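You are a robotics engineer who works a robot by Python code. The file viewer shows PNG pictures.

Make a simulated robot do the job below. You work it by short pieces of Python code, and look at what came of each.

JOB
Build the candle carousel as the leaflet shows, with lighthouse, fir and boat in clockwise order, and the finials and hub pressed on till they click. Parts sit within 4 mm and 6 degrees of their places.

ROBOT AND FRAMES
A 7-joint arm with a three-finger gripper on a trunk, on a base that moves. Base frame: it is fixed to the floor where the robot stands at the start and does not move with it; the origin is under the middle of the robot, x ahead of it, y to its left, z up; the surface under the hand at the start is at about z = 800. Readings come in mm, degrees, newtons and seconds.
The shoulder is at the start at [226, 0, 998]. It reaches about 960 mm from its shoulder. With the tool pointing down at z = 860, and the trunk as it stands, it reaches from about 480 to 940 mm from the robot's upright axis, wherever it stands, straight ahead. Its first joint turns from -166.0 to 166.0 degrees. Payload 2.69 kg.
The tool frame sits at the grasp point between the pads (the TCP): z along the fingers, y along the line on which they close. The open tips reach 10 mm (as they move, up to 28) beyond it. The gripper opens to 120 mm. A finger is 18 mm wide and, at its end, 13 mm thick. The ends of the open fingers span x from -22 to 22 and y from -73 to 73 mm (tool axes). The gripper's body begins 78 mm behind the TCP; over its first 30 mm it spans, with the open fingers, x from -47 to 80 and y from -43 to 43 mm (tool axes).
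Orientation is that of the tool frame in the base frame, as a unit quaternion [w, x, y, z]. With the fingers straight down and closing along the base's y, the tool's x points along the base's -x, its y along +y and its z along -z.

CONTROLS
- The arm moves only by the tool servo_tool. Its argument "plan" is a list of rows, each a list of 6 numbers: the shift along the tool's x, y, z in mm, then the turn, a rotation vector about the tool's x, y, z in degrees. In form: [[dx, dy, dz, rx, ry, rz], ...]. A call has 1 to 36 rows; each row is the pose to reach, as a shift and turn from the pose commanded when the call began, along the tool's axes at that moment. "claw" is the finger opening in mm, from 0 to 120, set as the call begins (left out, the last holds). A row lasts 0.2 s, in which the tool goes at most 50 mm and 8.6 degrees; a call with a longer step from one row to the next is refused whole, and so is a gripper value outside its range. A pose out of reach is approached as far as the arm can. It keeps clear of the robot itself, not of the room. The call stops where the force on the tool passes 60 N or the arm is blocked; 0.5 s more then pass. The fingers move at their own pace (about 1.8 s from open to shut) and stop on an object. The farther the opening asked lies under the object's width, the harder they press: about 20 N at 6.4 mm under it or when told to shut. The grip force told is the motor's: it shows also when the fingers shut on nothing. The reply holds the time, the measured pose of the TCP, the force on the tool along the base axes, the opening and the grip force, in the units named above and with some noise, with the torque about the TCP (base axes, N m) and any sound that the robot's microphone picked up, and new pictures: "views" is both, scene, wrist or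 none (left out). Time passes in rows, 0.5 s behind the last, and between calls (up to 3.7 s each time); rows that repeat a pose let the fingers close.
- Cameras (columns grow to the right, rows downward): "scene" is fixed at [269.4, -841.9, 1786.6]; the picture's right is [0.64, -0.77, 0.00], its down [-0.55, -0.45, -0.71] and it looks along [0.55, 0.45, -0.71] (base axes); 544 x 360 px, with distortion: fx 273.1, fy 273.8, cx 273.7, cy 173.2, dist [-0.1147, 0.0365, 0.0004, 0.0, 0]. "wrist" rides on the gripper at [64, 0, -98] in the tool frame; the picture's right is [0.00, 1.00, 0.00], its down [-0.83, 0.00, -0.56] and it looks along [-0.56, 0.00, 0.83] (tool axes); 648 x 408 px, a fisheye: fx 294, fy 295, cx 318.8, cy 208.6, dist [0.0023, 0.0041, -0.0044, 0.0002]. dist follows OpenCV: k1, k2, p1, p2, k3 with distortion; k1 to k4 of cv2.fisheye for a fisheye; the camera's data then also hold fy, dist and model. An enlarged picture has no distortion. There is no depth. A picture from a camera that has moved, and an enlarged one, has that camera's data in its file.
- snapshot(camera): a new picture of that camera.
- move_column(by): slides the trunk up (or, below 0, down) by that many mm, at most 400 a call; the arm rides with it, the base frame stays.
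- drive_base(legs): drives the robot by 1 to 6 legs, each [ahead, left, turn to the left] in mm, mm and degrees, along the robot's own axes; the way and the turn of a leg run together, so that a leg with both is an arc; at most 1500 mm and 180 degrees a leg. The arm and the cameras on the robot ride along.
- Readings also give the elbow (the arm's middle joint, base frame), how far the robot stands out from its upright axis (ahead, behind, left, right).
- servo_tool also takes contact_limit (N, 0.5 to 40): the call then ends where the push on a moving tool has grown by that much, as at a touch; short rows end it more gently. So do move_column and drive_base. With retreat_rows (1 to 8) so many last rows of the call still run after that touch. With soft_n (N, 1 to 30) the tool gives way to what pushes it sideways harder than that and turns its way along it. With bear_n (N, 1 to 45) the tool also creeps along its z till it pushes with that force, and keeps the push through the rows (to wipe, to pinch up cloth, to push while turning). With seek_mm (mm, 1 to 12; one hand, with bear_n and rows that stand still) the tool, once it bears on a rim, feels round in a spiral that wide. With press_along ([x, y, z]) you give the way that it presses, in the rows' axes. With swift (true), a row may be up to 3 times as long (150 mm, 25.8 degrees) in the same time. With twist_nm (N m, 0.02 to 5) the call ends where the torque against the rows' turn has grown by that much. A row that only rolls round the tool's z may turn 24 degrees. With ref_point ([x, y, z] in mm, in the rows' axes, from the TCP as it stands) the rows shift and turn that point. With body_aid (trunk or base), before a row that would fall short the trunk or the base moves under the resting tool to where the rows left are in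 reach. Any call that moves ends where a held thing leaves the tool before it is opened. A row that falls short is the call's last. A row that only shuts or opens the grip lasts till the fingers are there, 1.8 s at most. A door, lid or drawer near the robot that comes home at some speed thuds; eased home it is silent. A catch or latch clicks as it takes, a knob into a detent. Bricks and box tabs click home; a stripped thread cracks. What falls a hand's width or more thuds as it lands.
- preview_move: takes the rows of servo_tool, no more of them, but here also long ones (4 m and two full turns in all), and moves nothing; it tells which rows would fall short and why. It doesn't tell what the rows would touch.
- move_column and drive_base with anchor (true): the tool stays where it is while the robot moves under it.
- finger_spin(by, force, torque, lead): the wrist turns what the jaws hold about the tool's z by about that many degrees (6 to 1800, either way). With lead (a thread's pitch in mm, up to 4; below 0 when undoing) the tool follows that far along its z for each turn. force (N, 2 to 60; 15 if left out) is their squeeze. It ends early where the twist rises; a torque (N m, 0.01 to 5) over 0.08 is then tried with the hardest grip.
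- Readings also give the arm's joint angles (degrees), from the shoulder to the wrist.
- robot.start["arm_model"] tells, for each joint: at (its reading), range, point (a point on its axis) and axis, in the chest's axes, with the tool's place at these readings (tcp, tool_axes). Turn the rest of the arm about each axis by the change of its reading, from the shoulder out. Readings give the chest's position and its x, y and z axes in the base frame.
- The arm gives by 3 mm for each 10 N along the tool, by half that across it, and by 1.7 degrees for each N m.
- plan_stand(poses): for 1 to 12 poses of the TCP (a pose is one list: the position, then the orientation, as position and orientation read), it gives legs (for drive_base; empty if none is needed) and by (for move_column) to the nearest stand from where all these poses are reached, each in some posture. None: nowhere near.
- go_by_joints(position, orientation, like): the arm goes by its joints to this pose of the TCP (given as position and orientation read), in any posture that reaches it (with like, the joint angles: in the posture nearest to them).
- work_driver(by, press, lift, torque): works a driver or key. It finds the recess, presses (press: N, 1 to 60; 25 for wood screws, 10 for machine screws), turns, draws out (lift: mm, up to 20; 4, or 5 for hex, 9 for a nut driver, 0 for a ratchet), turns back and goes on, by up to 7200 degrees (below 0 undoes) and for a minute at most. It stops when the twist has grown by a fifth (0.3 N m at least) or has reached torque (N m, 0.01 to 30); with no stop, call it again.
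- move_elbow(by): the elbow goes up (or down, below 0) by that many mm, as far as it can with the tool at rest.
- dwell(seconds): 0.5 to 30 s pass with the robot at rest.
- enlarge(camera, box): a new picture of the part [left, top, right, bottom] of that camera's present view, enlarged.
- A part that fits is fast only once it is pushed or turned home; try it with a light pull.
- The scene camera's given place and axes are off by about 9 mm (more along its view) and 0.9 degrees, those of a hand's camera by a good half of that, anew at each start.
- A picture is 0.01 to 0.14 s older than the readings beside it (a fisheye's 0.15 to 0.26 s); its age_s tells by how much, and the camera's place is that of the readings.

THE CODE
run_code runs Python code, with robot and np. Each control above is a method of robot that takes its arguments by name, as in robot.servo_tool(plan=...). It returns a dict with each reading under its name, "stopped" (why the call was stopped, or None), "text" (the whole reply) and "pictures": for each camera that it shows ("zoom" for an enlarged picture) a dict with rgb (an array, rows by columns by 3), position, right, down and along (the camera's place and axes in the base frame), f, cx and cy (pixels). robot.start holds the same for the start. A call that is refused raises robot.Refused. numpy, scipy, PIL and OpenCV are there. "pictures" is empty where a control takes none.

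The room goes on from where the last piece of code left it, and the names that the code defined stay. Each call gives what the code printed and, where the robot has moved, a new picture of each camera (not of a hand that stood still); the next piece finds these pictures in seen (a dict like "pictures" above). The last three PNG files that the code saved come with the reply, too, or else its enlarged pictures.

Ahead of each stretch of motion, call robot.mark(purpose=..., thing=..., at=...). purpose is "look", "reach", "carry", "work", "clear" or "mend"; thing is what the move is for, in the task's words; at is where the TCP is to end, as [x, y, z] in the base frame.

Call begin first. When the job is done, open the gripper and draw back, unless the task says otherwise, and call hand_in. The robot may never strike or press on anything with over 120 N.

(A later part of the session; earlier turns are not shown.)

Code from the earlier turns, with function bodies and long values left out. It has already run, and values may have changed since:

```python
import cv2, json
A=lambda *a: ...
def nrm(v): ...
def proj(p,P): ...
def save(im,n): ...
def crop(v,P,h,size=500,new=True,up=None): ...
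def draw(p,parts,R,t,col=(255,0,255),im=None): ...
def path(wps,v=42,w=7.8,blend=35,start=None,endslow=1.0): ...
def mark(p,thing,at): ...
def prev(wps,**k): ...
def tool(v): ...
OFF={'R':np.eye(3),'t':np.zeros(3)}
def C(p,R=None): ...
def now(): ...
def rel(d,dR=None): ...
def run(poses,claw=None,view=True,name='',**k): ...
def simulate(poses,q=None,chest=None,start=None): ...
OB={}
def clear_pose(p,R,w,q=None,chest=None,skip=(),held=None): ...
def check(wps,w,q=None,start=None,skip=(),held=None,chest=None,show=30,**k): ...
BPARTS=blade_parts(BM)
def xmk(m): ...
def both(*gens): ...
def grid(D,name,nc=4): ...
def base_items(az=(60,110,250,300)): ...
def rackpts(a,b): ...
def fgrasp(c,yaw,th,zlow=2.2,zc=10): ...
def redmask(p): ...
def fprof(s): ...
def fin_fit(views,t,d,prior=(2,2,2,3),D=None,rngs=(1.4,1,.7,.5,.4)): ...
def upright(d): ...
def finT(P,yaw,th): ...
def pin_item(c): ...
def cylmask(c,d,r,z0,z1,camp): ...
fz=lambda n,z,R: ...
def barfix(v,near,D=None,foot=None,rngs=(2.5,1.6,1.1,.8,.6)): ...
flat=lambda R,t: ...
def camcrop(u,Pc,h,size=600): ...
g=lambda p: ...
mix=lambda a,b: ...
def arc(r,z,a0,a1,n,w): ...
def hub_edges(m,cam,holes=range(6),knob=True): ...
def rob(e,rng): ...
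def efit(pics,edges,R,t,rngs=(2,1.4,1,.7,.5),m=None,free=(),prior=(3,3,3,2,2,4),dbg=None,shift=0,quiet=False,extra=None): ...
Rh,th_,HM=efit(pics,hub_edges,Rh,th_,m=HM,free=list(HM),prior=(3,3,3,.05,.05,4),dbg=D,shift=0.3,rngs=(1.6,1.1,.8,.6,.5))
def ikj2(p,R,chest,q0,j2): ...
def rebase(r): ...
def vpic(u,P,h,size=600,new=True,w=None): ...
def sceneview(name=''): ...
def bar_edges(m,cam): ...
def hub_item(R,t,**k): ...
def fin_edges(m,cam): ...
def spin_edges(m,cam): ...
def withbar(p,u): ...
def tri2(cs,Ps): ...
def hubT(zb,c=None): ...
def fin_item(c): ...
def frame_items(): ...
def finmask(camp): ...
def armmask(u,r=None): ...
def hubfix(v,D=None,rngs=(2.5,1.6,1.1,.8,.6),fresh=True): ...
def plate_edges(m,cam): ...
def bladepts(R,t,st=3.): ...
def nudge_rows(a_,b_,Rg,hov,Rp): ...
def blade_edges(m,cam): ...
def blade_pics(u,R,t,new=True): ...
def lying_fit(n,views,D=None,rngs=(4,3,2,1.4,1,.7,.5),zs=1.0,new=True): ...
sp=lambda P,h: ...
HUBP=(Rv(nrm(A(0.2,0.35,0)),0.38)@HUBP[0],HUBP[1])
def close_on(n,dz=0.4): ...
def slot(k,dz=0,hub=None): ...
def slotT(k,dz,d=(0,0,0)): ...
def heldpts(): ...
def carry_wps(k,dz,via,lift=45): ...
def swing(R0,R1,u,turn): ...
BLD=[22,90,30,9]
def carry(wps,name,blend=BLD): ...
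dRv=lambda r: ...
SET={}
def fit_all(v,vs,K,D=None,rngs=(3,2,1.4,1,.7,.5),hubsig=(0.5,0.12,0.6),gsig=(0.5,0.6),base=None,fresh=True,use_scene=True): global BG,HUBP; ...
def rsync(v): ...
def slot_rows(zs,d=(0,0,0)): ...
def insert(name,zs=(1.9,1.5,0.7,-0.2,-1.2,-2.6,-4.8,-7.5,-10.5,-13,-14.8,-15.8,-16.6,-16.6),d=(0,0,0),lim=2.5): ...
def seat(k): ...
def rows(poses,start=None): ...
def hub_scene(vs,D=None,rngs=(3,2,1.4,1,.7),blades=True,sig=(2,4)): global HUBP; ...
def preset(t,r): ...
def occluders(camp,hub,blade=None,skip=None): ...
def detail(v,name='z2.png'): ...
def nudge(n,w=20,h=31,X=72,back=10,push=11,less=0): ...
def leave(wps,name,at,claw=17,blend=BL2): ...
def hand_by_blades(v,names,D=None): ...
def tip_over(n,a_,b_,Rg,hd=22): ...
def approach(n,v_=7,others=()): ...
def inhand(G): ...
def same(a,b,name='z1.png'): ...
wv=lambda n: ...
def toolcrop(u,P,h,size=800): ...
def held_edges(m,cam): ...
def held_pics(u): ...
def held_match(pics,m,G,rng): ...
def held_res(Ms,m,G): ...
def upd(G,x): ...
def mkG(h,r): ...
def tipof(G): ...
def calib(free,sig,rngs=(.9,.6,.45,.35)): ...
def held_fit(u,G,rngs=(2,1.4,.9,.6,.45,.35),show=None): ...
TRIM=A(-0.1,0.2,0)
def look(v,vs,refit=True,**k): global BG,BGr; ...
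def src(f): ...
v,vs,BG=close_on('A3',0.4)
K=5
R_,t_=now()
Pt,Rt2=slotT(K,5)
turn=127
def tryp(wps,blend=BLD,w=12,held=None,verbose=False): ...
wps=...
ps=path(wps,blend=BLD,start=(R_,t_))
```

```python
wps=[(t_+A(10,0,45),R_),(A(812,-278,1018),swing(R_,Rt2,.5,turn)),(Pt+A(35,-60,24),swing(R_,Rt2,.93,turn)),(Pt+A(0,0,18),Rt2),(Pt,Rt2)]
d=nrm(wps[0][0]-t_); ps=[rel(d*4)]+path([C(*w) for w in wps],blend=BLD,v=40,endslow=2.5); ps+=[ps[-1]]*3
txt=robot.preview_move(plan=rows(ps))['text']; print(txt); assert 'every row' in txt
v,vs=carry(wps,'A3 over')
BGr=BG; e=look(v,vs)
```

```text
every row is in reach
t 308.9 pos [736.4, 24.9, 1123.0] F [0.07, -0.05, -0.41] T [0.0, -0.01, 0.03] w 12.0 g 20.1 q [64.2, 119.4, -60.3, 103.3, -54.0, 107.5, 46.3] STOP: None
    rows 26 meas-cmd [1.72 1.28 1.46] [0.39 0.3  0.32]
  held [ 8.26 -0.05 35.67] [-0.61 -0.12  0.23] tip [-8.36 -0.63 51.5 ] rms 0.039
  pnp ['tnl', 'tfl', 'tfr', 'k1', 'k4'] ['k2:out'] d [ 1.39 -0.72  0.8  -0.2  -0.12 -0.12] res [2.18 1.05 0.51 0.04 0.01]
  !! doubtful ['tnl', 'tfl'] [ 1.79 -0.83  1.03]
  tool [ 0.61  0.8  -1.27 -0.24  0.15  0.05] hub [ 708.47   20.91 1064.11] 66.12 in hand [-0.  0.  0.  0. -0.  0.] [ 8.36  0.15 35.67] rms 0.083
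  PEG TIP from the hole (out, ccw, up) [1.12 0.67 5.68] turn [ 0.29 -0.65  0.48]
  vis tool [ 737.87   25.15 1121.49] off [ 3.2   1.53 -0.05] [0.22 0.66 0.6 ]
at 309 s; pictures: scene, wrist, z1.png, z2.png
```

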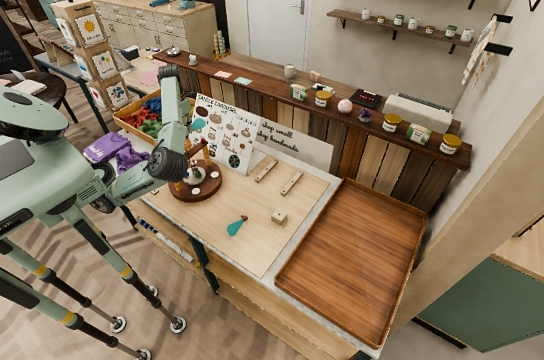

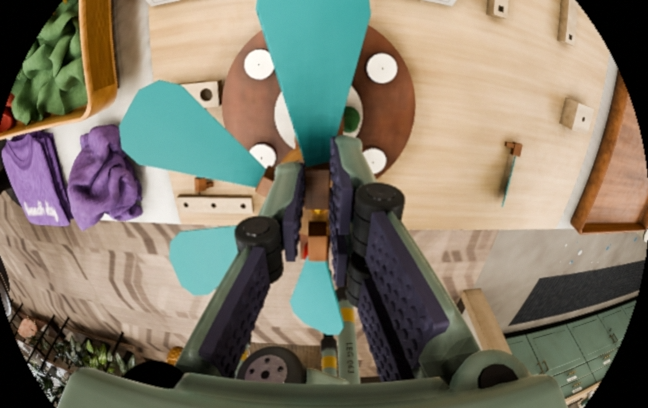

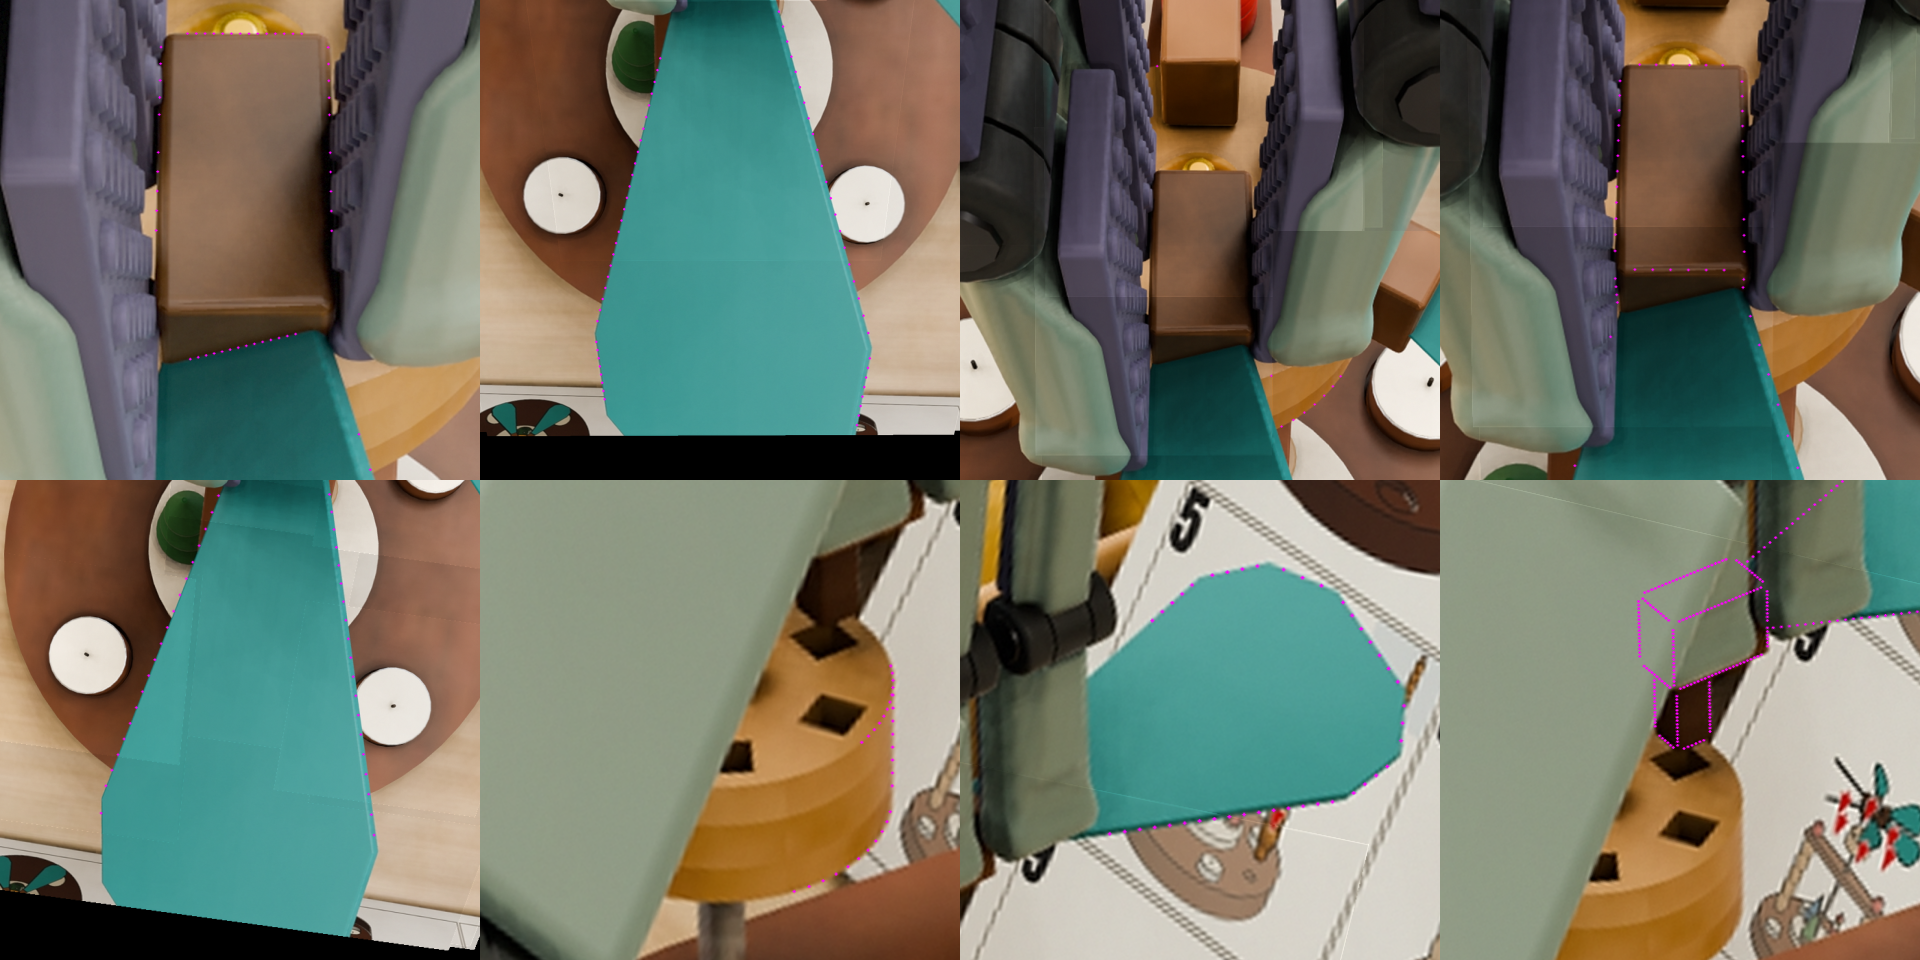

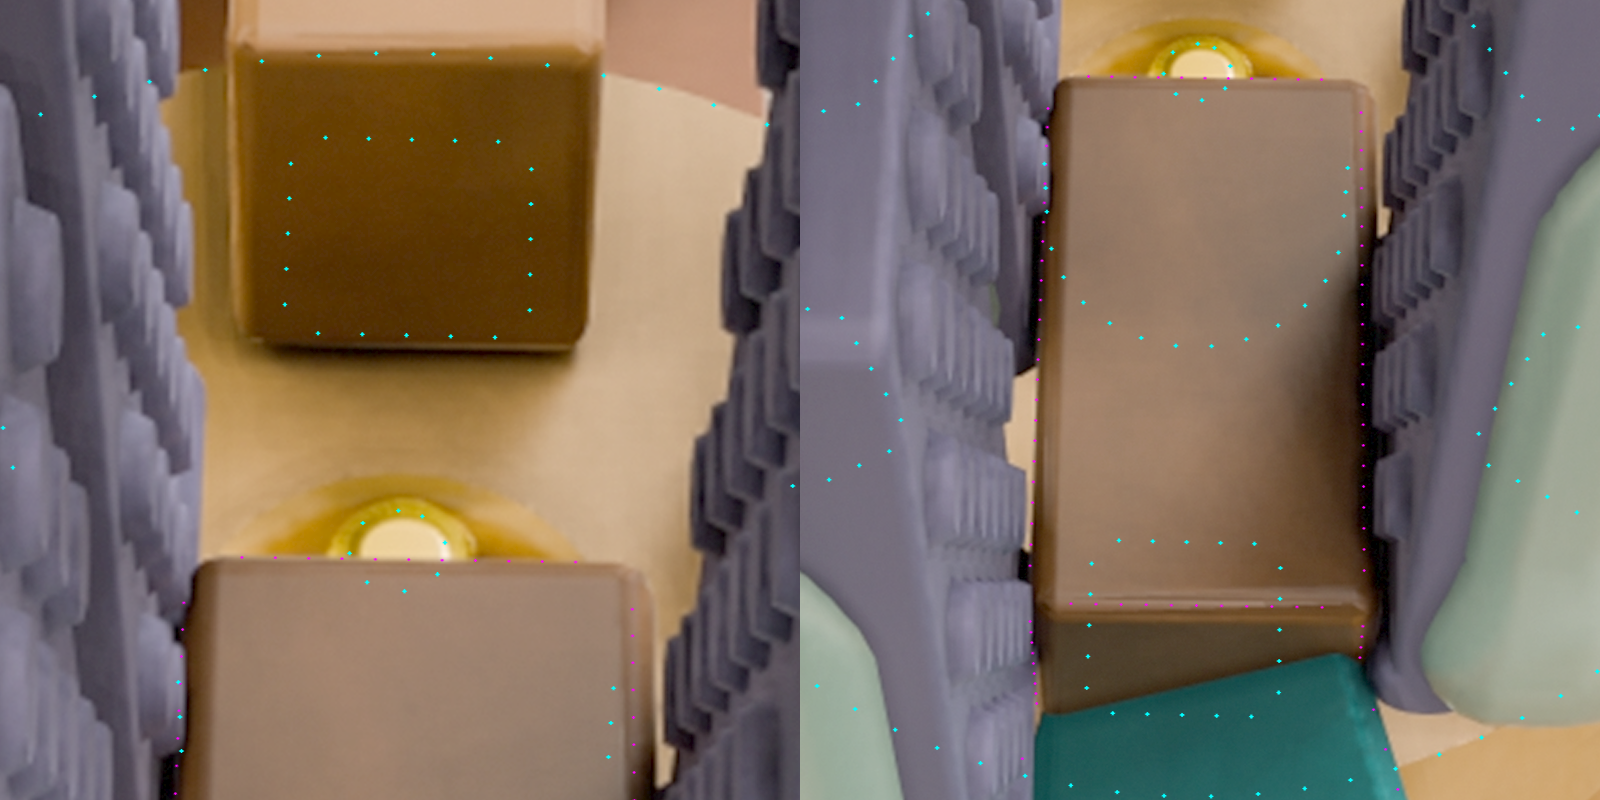

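```python
mark('carry','blade',slotT(K,2)[0])
v=run(slot_rows([4.6,3.2,2.3,2,2,2]),contact_limit=3,name='A3 2mm'); vs=sceneview('A3 2mm')
e=look(v,vs)
Rs,ts=slot(K,-15.85); Rt,tt=tool(v)
p=crop(vs,ts+A(0,0,2),20,900)
im=draw(p,BPARTS,Rt@BG[0],tt+Rt@BG[1])
grid([p['rgb'],im],'z3.png')
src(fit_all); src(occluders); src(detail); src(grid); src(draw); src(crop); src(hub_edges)
```

```text
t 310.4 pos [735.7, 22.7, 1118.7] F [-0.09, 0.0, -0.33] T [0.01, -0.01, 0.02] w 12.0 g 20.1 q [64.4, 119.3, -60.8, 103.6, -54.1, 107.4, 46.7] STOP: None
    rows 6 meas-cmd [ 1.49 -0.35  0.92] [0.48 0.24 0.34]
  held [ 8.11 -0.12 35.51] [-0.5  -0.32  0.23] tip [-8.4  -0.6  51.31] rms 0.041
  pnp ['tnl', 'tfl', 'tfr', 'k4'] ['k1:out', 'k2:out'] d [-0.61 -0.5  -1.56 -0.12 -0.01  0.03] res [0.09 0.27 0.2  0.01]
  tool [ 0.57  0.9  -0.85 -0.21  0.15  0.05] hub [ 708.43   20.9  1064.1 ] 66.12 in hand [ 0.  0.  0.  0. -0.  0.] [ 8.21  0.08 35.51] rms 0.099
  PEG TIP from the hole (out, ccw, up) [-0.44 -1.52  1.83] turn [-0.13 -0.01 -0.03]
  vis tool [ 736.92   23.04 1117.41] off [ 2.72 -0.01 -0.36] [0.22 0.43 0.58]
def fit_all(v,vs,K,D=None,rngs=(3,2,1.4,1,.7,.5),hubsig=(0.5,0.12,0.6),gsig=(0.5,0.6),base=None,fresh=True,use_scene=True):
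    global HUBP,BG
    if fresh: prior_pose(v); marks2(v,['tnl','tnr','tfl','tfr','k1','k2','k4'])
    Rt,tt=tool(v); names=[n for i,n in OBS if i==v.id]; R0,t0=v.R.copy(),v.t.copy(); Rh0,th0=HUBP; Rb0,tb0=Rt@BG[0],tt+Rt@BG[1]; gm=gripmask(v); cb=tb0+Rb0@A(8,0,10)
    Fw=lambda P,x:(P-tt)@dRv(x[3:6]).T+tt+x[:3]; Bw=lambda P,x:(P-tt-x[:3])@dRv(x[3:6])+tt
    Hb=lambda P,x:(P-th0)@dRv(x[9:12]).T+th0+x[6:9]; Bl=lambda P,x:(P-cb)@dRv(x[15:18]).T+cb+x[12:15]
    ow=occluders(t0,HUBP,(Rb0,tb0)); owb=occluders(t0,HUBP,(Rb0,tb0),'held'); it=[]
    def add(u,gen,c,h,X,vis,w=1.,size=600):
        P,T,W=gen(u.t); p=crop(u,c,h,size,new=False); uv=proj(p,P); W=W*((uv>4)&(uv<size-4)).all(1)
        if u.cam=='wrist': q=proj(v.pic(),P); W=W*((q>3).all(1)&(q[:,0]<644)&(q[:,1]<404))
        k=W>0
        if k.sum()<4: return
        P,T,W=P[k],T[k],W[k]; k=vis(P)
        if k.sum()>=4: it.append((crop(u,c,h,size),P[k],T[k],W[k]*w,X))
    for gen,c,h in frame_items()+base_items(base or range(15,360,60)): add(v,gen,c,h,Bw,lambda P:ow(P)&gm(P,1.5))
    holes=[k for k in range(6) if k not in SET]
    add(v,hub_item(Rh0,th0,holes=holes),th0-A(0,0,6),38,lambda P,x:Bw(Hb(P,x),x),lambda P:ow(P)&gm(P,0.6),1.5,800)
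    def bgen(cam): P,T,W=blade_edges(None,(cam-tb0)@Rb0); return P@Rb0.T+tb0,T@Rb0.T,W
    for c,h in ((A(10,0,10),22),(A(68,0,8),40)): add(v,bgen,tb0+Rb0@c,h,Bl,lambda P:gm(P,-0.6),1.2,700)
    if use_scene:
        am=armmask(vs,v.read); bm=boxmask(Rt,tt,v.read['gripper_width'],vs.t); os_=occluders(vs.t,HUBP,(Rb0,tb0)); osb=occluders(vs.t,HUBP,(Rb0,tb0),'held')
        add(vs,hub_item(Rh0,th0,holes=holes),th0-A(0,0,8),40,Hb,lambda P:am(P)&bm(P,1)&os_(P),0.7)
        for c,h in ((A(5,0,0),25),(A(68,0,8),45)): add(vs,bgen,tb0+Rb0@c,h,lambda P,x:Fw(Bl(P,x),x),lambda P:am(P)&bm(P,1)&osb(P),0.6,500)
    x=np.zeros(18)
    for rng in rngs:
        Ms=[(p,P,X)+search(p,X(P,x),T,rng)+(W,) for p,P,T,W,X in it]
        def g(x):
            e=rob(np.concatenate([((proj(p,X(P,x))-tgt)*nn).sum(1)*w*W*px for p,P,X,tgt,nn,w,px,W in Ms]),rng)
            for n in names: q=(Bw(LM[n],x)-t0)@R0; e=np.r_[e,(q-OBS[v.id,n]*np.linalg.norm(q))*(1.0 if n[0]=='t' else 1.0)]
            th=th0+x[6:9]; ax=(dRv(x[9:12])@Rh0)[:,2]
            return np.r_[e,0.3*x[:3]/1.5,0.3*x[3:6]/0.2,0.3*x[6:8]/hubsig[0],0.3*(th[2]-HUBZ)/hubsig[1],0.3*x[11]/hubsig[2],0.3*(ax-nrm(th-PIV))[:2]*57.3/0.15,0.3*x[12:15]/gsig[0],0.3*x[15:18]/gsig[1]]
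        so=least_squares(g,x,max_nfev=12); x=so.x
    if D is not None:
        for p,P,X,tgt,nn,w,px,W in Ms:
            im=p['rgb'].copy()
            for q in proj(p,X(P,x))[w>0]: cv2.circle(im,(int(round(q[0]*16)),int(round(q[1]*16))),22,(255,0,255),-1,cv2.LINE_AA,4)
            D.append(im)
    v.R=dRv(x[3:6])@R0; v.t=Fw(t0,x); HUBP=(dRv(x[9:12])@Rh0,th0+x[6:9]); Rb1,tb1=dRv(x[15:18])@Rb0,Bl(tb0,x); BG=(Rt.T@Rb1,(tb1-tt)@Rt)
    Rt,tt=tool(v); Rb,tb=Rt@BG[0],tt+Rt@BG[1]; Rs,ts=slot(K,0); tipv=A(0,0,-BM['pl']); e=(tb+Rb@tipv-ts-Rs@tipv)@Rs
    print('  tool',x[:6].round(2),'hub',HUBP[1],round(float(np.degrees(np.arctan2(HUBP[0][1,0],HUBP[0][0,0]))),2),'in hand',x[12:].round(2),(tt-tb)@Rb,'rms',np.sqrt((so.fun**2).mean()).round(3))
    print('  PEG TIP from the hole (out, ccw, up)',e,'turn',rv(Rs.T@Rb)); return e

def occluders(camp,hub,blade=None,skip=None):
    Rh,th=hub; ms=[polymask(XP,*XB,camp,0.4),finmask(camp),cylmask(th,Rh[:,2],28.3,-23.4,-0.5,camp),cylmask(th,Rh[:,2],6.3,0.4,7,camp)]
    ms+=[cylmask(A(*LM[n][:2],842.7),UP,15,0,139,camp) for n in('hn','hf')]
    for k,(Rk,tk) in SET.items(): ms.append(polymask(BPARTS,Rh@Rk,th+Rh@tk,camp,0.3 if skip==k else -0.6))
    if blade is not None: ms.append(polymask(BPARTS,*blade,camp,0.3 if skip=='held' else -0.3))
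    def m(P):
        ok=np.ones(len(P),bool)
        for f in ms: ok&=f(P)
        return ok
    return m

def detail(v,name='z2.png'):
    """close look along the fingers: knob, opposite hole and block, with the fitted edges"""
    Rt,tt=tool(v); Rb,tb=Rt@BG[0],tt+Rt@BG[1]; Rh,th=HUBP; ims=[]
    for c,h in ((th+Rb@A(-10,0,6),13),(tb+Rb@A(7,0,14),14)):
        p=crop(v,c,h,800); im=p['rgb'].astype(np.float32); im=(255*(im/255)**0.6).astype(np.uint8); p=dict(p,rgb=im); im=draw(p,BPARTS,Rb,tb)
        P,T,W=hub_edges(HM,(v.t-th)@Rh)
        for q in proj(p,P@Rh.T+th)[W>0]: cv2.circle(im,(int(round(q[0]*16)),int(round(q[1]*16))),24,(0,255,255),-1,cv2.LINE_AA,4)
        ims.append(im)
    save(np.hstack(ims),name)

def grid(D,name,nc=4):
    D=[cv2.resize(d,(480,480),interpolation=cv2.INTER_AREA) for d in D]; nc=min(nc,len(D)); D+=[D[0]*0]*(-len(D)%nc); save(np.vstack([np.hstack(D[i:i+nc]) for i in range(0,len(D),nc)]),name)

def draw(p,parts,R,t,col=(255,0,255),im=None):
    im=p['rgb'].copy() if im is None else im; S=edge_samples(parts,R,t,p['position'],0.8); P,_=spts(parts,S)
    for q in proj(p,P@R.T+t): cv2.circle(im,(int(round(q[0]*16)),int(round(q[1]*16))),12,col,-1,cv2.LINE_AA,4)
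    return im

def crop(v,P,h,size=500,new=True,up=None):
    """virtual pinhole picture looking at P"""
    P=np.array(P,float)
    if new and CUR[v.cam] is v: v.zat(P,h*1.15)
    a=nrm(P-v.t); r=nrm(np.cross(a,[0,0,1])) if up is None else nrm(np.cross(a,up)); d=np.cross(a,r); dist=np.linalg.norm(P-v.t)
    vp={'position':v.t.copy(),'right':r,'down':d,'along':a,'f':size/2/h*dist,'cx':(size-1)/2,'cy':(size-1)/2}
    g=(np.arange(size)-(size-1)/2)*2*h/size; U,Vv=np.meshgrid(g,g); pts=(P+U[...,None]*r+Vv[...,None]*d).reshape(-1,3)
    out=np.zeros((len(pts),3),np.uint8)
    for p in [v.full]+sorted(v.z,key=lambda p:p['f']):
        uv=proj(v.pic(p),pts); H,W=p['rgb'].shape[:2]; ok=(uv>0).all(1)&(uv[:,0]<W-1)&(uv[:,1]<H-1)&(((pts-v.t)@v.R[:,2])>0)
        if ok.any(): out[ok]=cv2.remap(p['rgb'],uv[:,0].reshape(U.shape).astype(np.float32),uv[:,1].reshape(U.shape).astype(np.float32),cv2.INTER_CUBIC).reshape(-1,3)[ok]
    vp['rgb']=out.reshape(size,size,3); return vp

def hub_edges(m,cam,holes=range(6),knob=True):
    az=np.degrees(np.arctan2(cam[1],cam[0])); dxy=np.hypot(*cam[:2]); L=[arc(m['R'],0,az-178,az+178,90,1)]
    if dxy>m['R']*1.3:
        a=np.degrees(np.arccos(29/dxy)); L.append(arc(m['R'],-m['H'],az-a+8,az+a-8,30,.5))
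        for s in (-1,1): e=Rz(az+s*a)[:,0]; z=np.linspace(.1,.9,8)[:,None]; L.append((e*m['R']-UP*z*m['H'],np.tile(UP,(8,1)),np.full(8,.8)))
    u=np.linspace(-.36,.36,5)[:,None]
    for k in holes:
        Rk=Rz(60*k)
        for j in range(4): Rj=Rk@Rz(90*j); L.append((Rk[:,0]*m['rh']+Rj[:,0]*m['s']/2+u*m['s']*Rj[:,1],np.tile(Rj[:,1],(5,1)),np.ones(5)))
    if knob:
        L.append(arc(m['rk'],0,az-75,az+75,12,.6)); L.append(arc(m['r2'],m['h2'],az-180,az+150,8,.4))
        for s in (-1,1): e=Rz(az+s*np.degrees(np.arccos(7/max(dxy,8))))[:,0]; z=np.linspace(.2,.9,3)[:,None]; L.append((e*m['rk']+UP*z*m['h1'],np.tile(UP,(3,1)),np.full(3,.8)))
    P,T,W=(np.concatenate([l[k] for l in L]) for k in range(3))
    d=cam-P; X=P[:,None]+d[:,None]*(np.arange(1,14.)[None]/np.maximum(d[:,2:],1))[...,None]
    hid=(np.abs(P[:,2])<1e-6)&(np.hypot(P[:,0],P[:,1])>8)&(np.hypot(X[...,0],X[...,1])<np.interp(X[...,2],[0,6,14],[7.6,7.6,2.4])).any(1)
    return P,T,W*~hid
at 310 s; pictures: scene, wrist, z1.png, z2.png, z3.png
```

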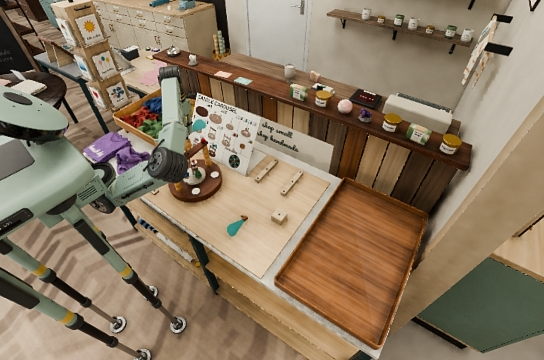

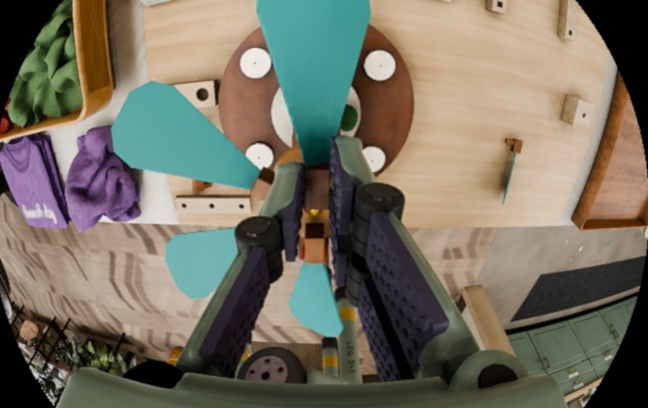

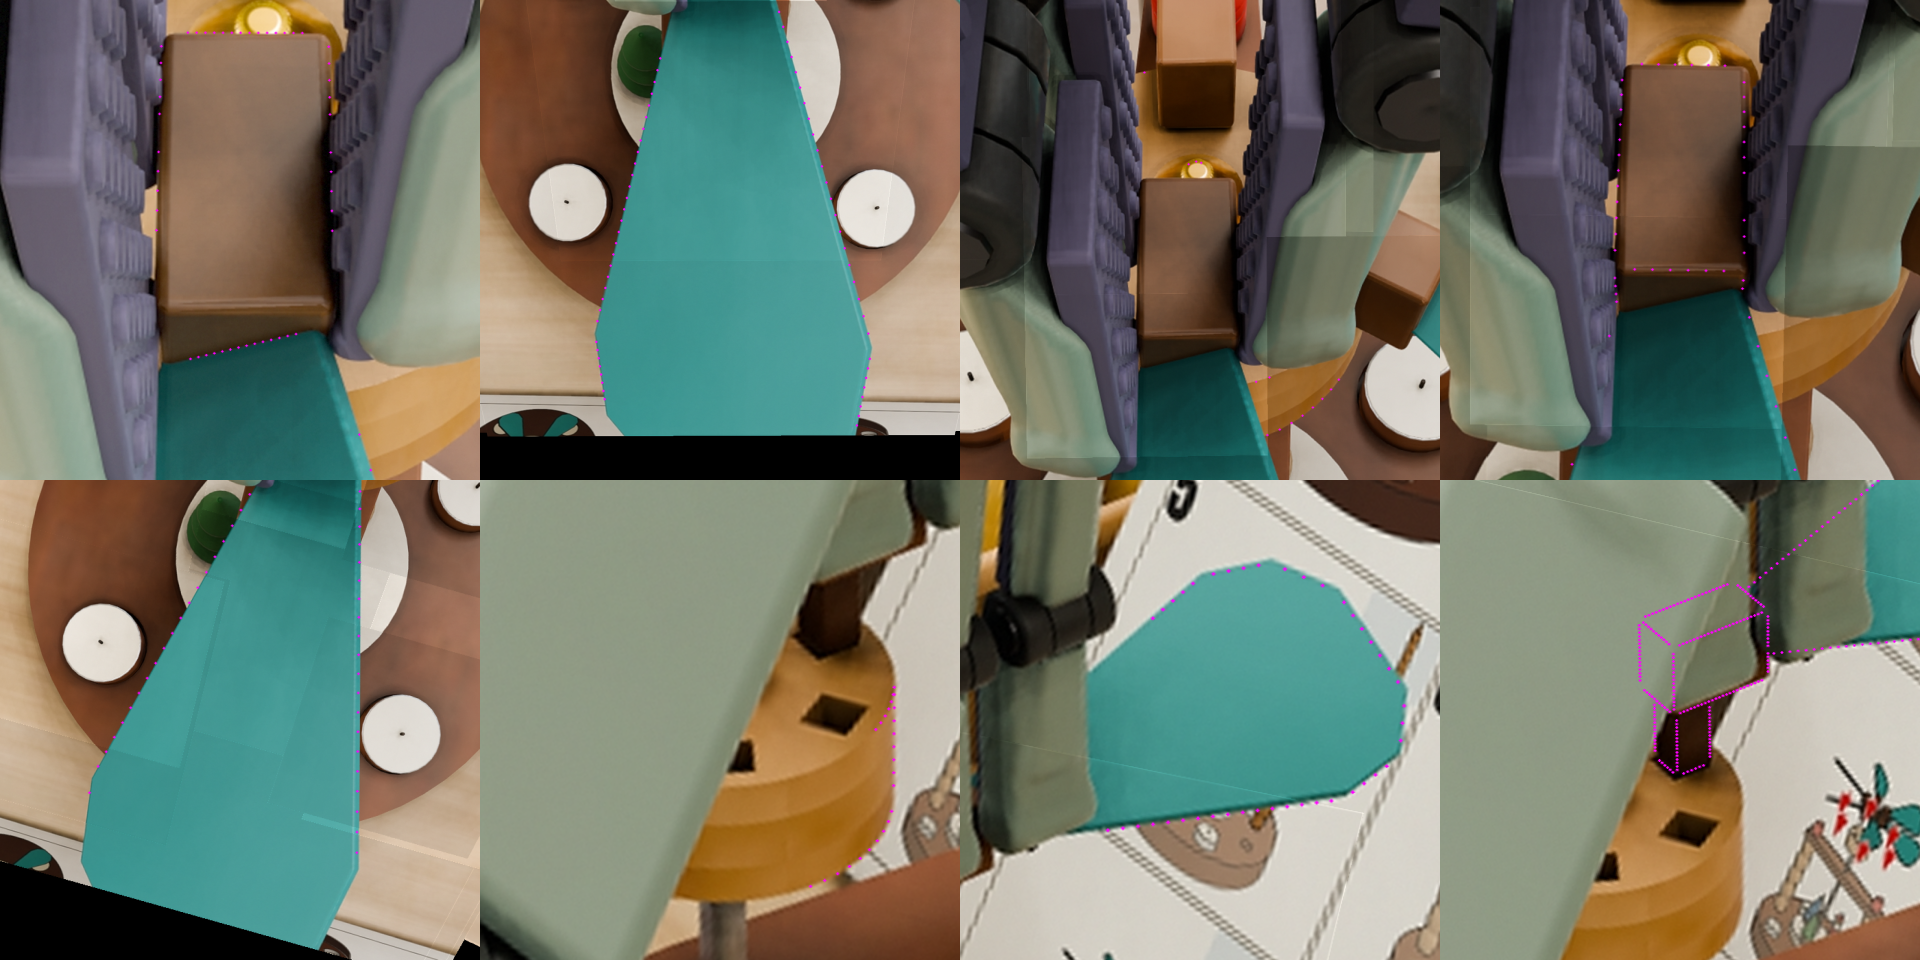

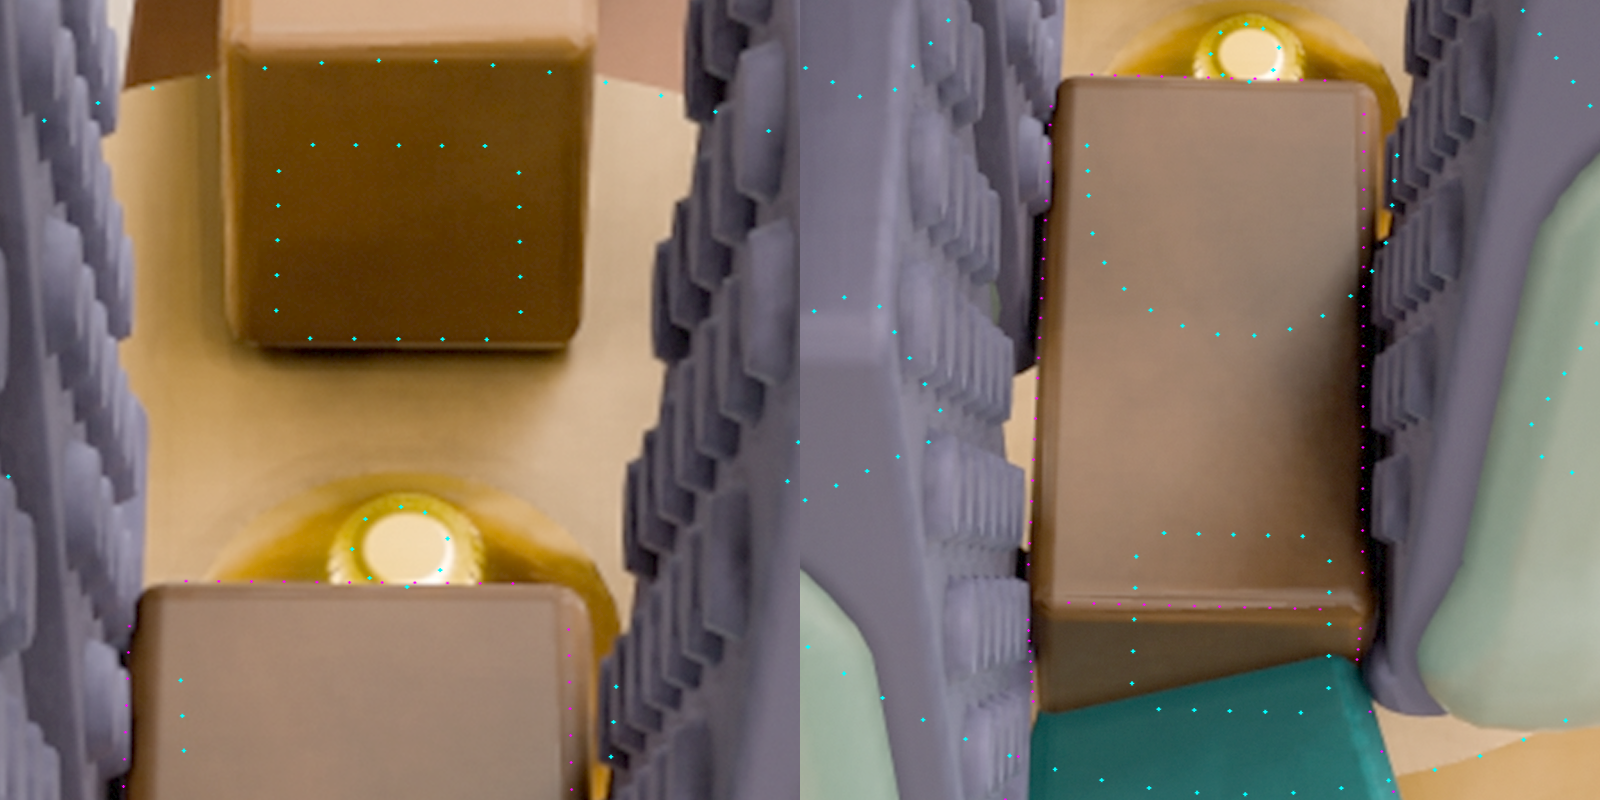

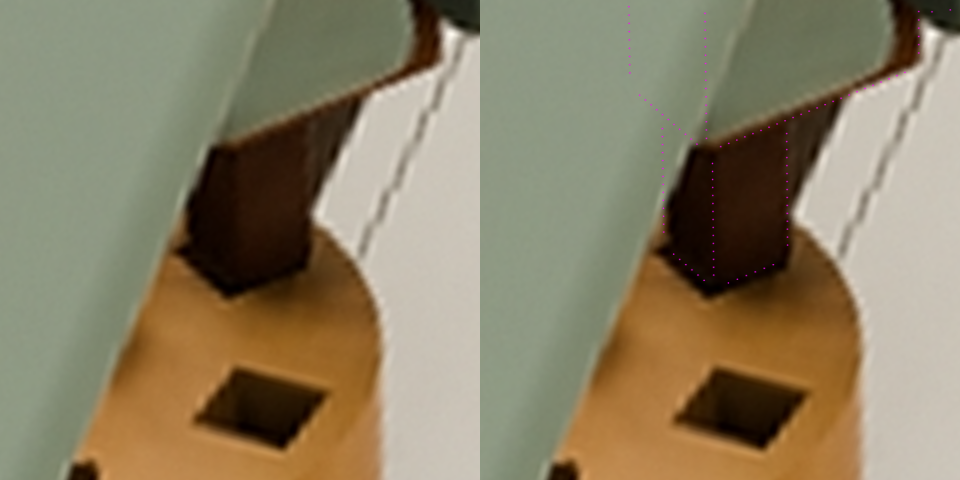

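```python
mark('carry','blade',slotT(K,1.4)[0])
v=run(slot_rows([1.6,1.4,1.4,1.4]),contact_limit=3,name='A3 1.4mm'); vs=sceneview('A3 1.4mm')
e=look(v,vs)
def side(v,vs,name='z3.png'):
    Rs,ts=slot(K,-15.85); Rt,tt=tool(v); p=crop(vs,ts+A(0,0,2),16,800); im=draw(p,BPARTS,Rt@BG[0],tt+Rt@BG[1]); Rh,th=HUBP
    P,T,W=hub_edges(HM,(vs.t-th)@Rh,holes=[k for k in range(6) if k not in SET])
    for q in proj(p,P@Rh.T+th)[W>0]: cv2.circle(im,(int(round(q[0]*16)),int(round(q[1]*16))),30,(0,255,255),-1,cv2.LINE_AA,4)
    save(np.hstack([p['rgb'],im]),name)
side(v,vs)
```

```text
t 311.4 pos [735.5, 23.8, 1120.8] F [0.26, -0.14, -0.29] T [-0.01, 0.0, 0.02] w 12.0 g 19.5 q [64.2, 119.4, -60.8, 103.6, -54.0, 107.4, 46.8] STOP: None
    rows 4 meas-cmd [ 1.   -0.71  3.47] [0.24 0.21 0.3 ]
  held [ 8.05 -0.13 35.43] [-0.49 -0.39  0.26] tip [-8.4  -0.61 51.22] rms 0.038
  pnp ['tnl', 'tfl', 'tfr', 'k4'] ['k1:out', 'k2:out'] d [ 0.94 -0.96 -1.11  0.11  0.02  0.03] res [0.1  0.17 0.15 0.01]
  tool [ 1.1   0.9  -0.77 -0.24  0.25  0.04] hub [ 708.34   20.78 1064.11] 66.12 in hand [-0.  0.  0.  0. -0.  0.] [ 8.15  0.07 35.43] rms 0.09
  PEG TIP from the hole (out, ccw, up) [0.25 0.16 2.31] turn [-0.1   0.05 -0.07]
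  vis tool [ 737.31   24.6  1117.8 ] off [2.81 0.1  0.47] [0.15 0.39 0.54]
at 311 s; pictures: scene, wrist, z1.png, z2.png, z3.png
```

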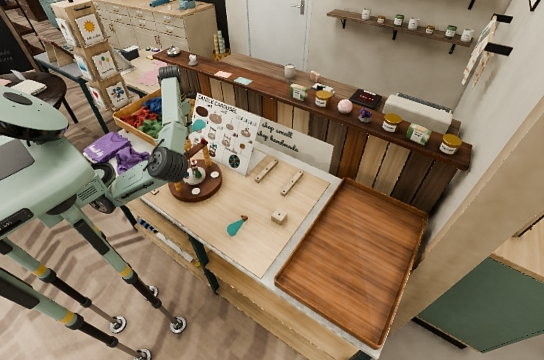

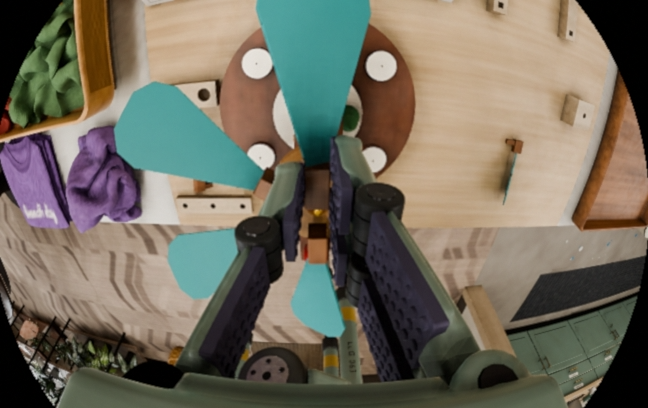

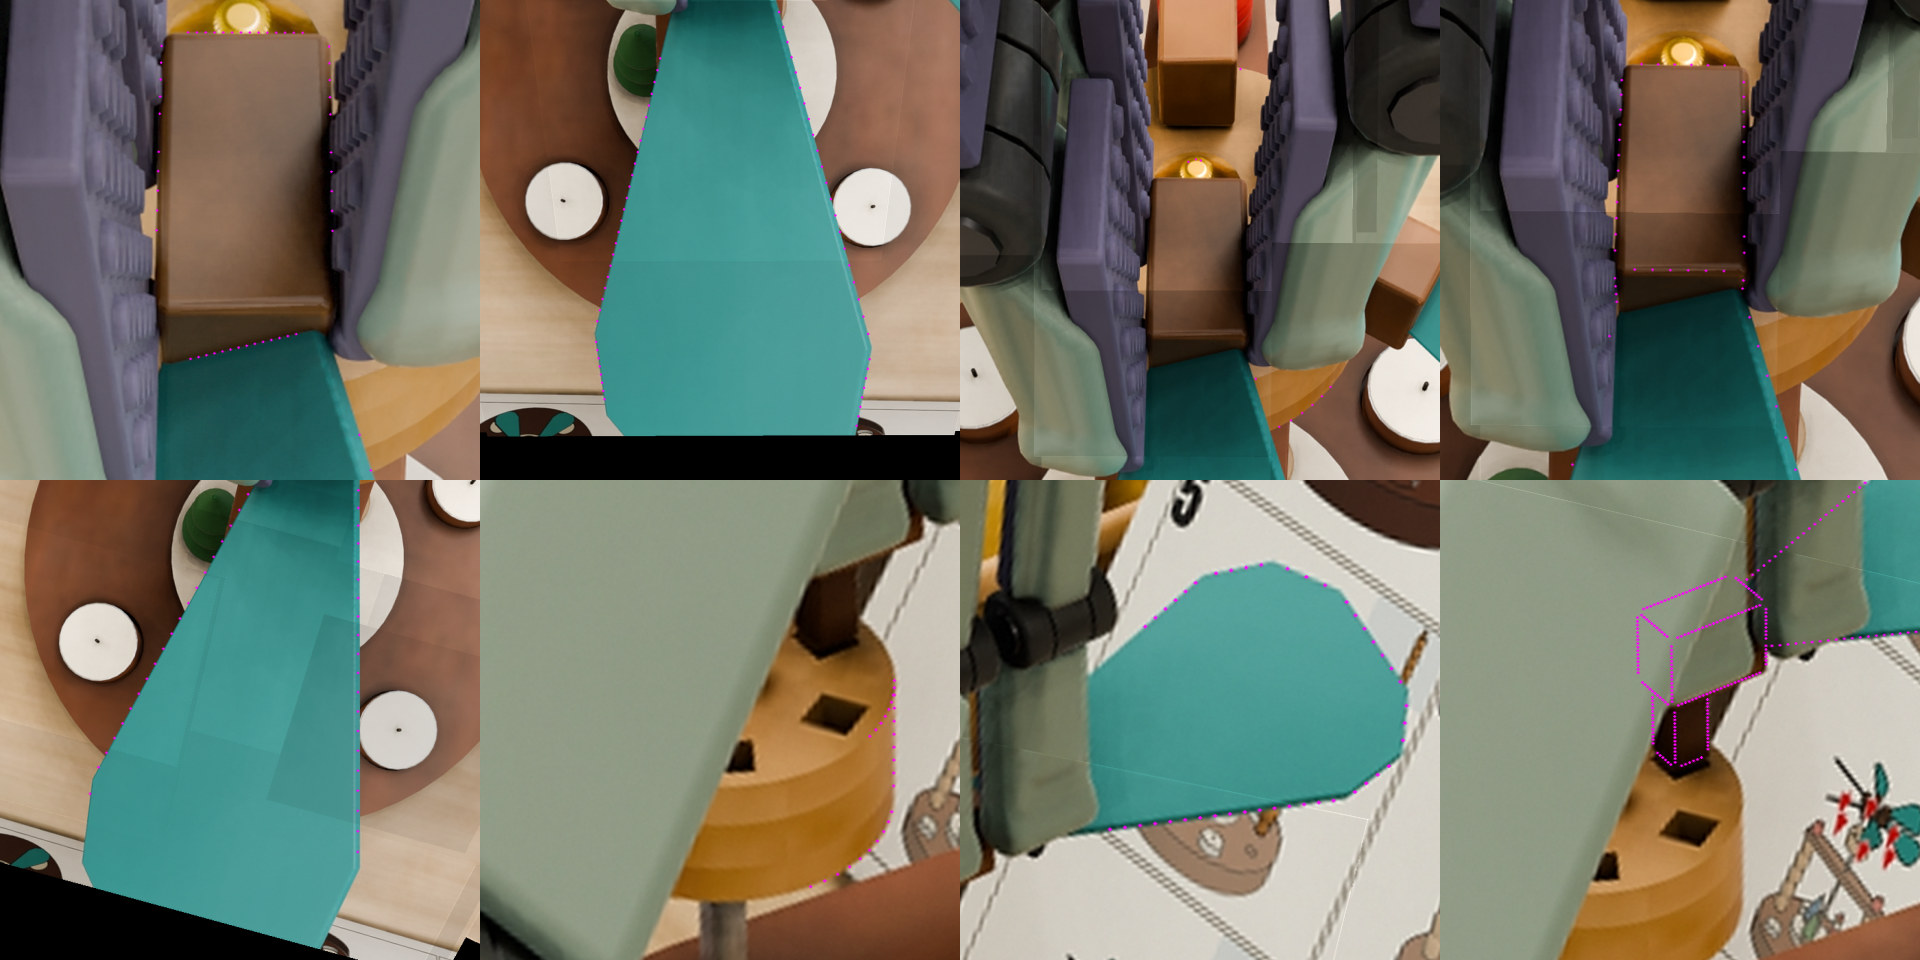

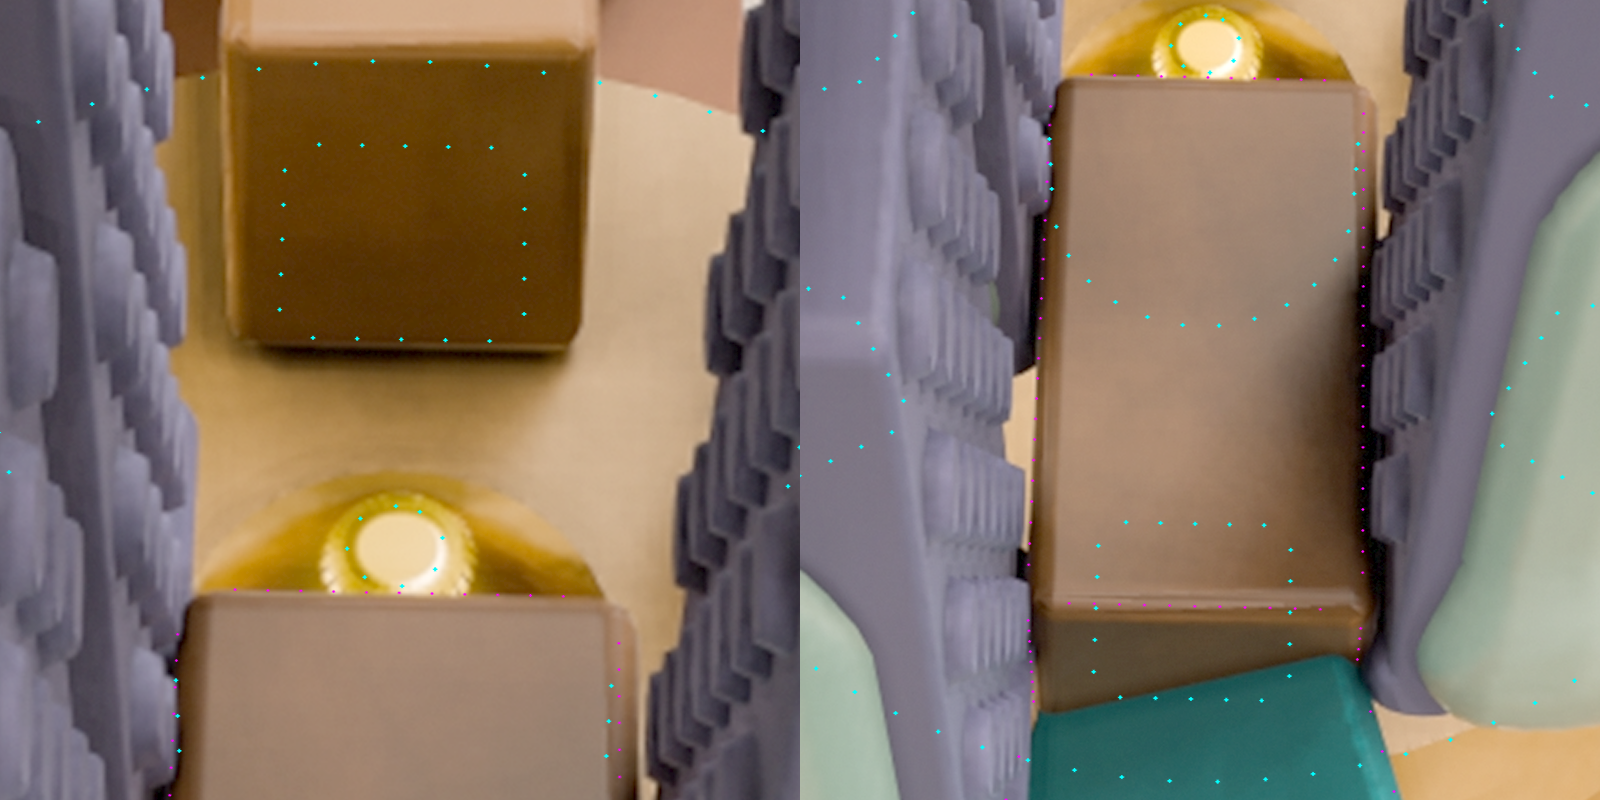

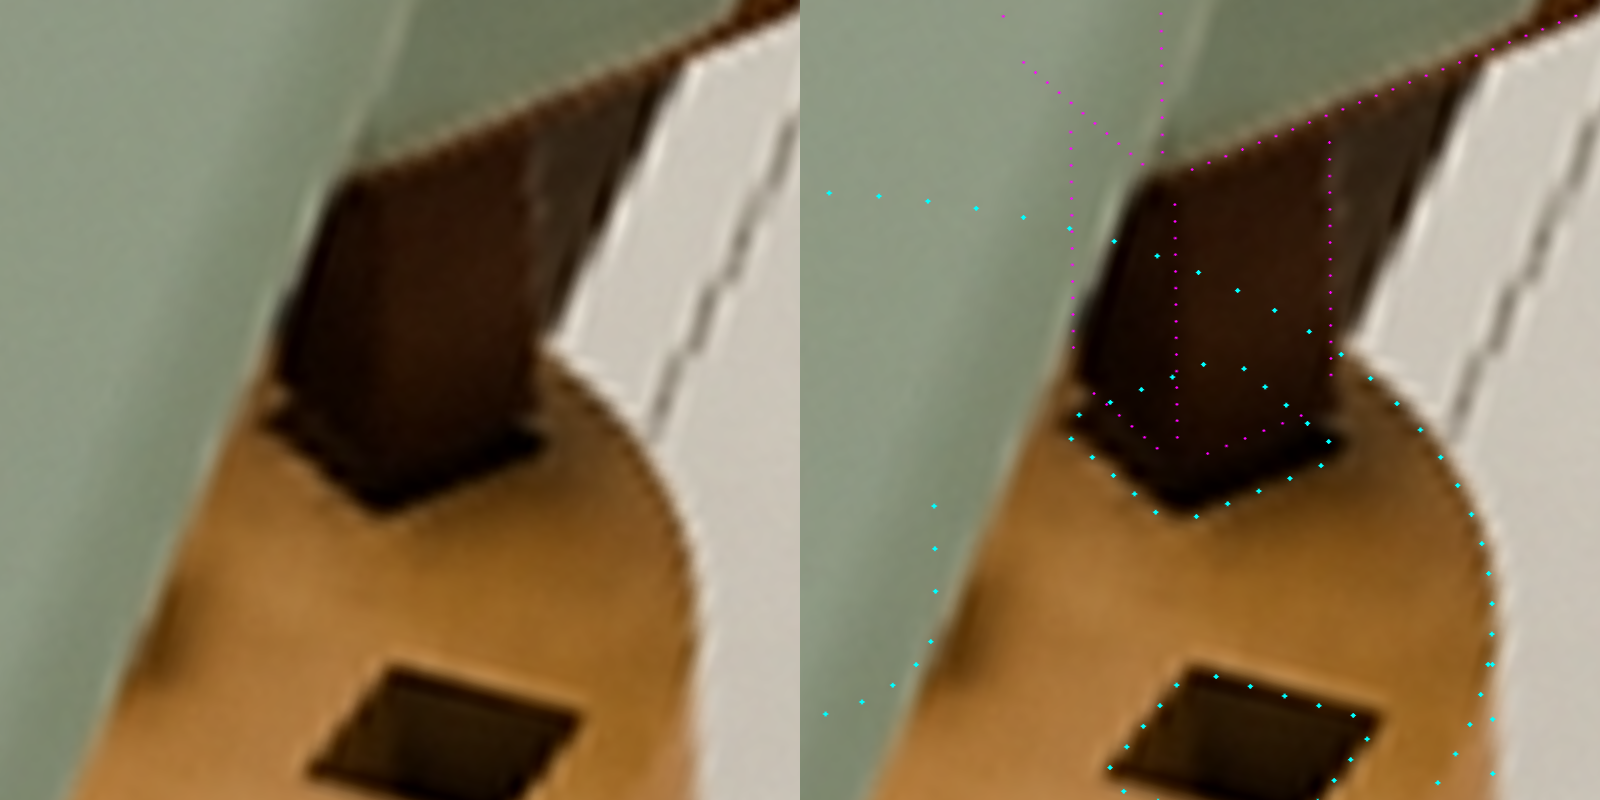

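```python
v,vs=insert('A3 in',zs=(1.9,1.4,0.7,-0.1,-1.1,-2.6,-4.8,-7.5,-10.5,-13,-14.8,-15.8,-16.6,-16.6),d=(0.12,0.05,0))
e=look(v,vs,hubsig=(1,.15,1.5)); side(v,vs)
```

```text
t 314.6 pos [734.0, 22.9, 1101.9] F [-0.3, 0.7, 0.6] T [0.01, 0.04, 0.0] w 12.0 g 19.7 q [64.7, 118.2, -61.8, 106.1, -55.0, 105.7, 47.5] STOP: stopped in row 14: the force on the tool changed by as much as was asked; the commanded pose now lies on the row's line, as far along as the tool got
    rows 14 meas-cmd [-0.44 -1.26  3.47] [0.25 0.25 0.23]
  held [ 7.99 -0.2  35.41] [-0.32 -0.52  0.25] tip [-8.45 -0.52 51.18] rms 0.038
  pnp ['tnl', 'tfl', 'tfr', 'k4'] ['k1:out', 'k2:out'] d [ 0.6  -0.99 -1.3   0.04 -0.06  0.13] res [0.03 0.15 0.27 0.02]
  tool [ 1.03  0.75 -0.64 -0.22  0.26  0.05] hub [ 707.89   21.15 1064.12] 66.12 in hand [ 0.  0.  0.  0. -0.  0.] [ 8.09 -0.   35.41] rms 0.094
  PEG TIP from the hole (out, ccw, up) [ -0.22  -0.09 -14.71] turn [-0.16  0.33 -0.07]
  vis tool [ 736.62   24.62 1100.79] off [2.18 0.46 2.36] [0.05 0.47 0.46]
at 315 s; pictures: scene, wrist, z1.png, z2.png, z3.png
```

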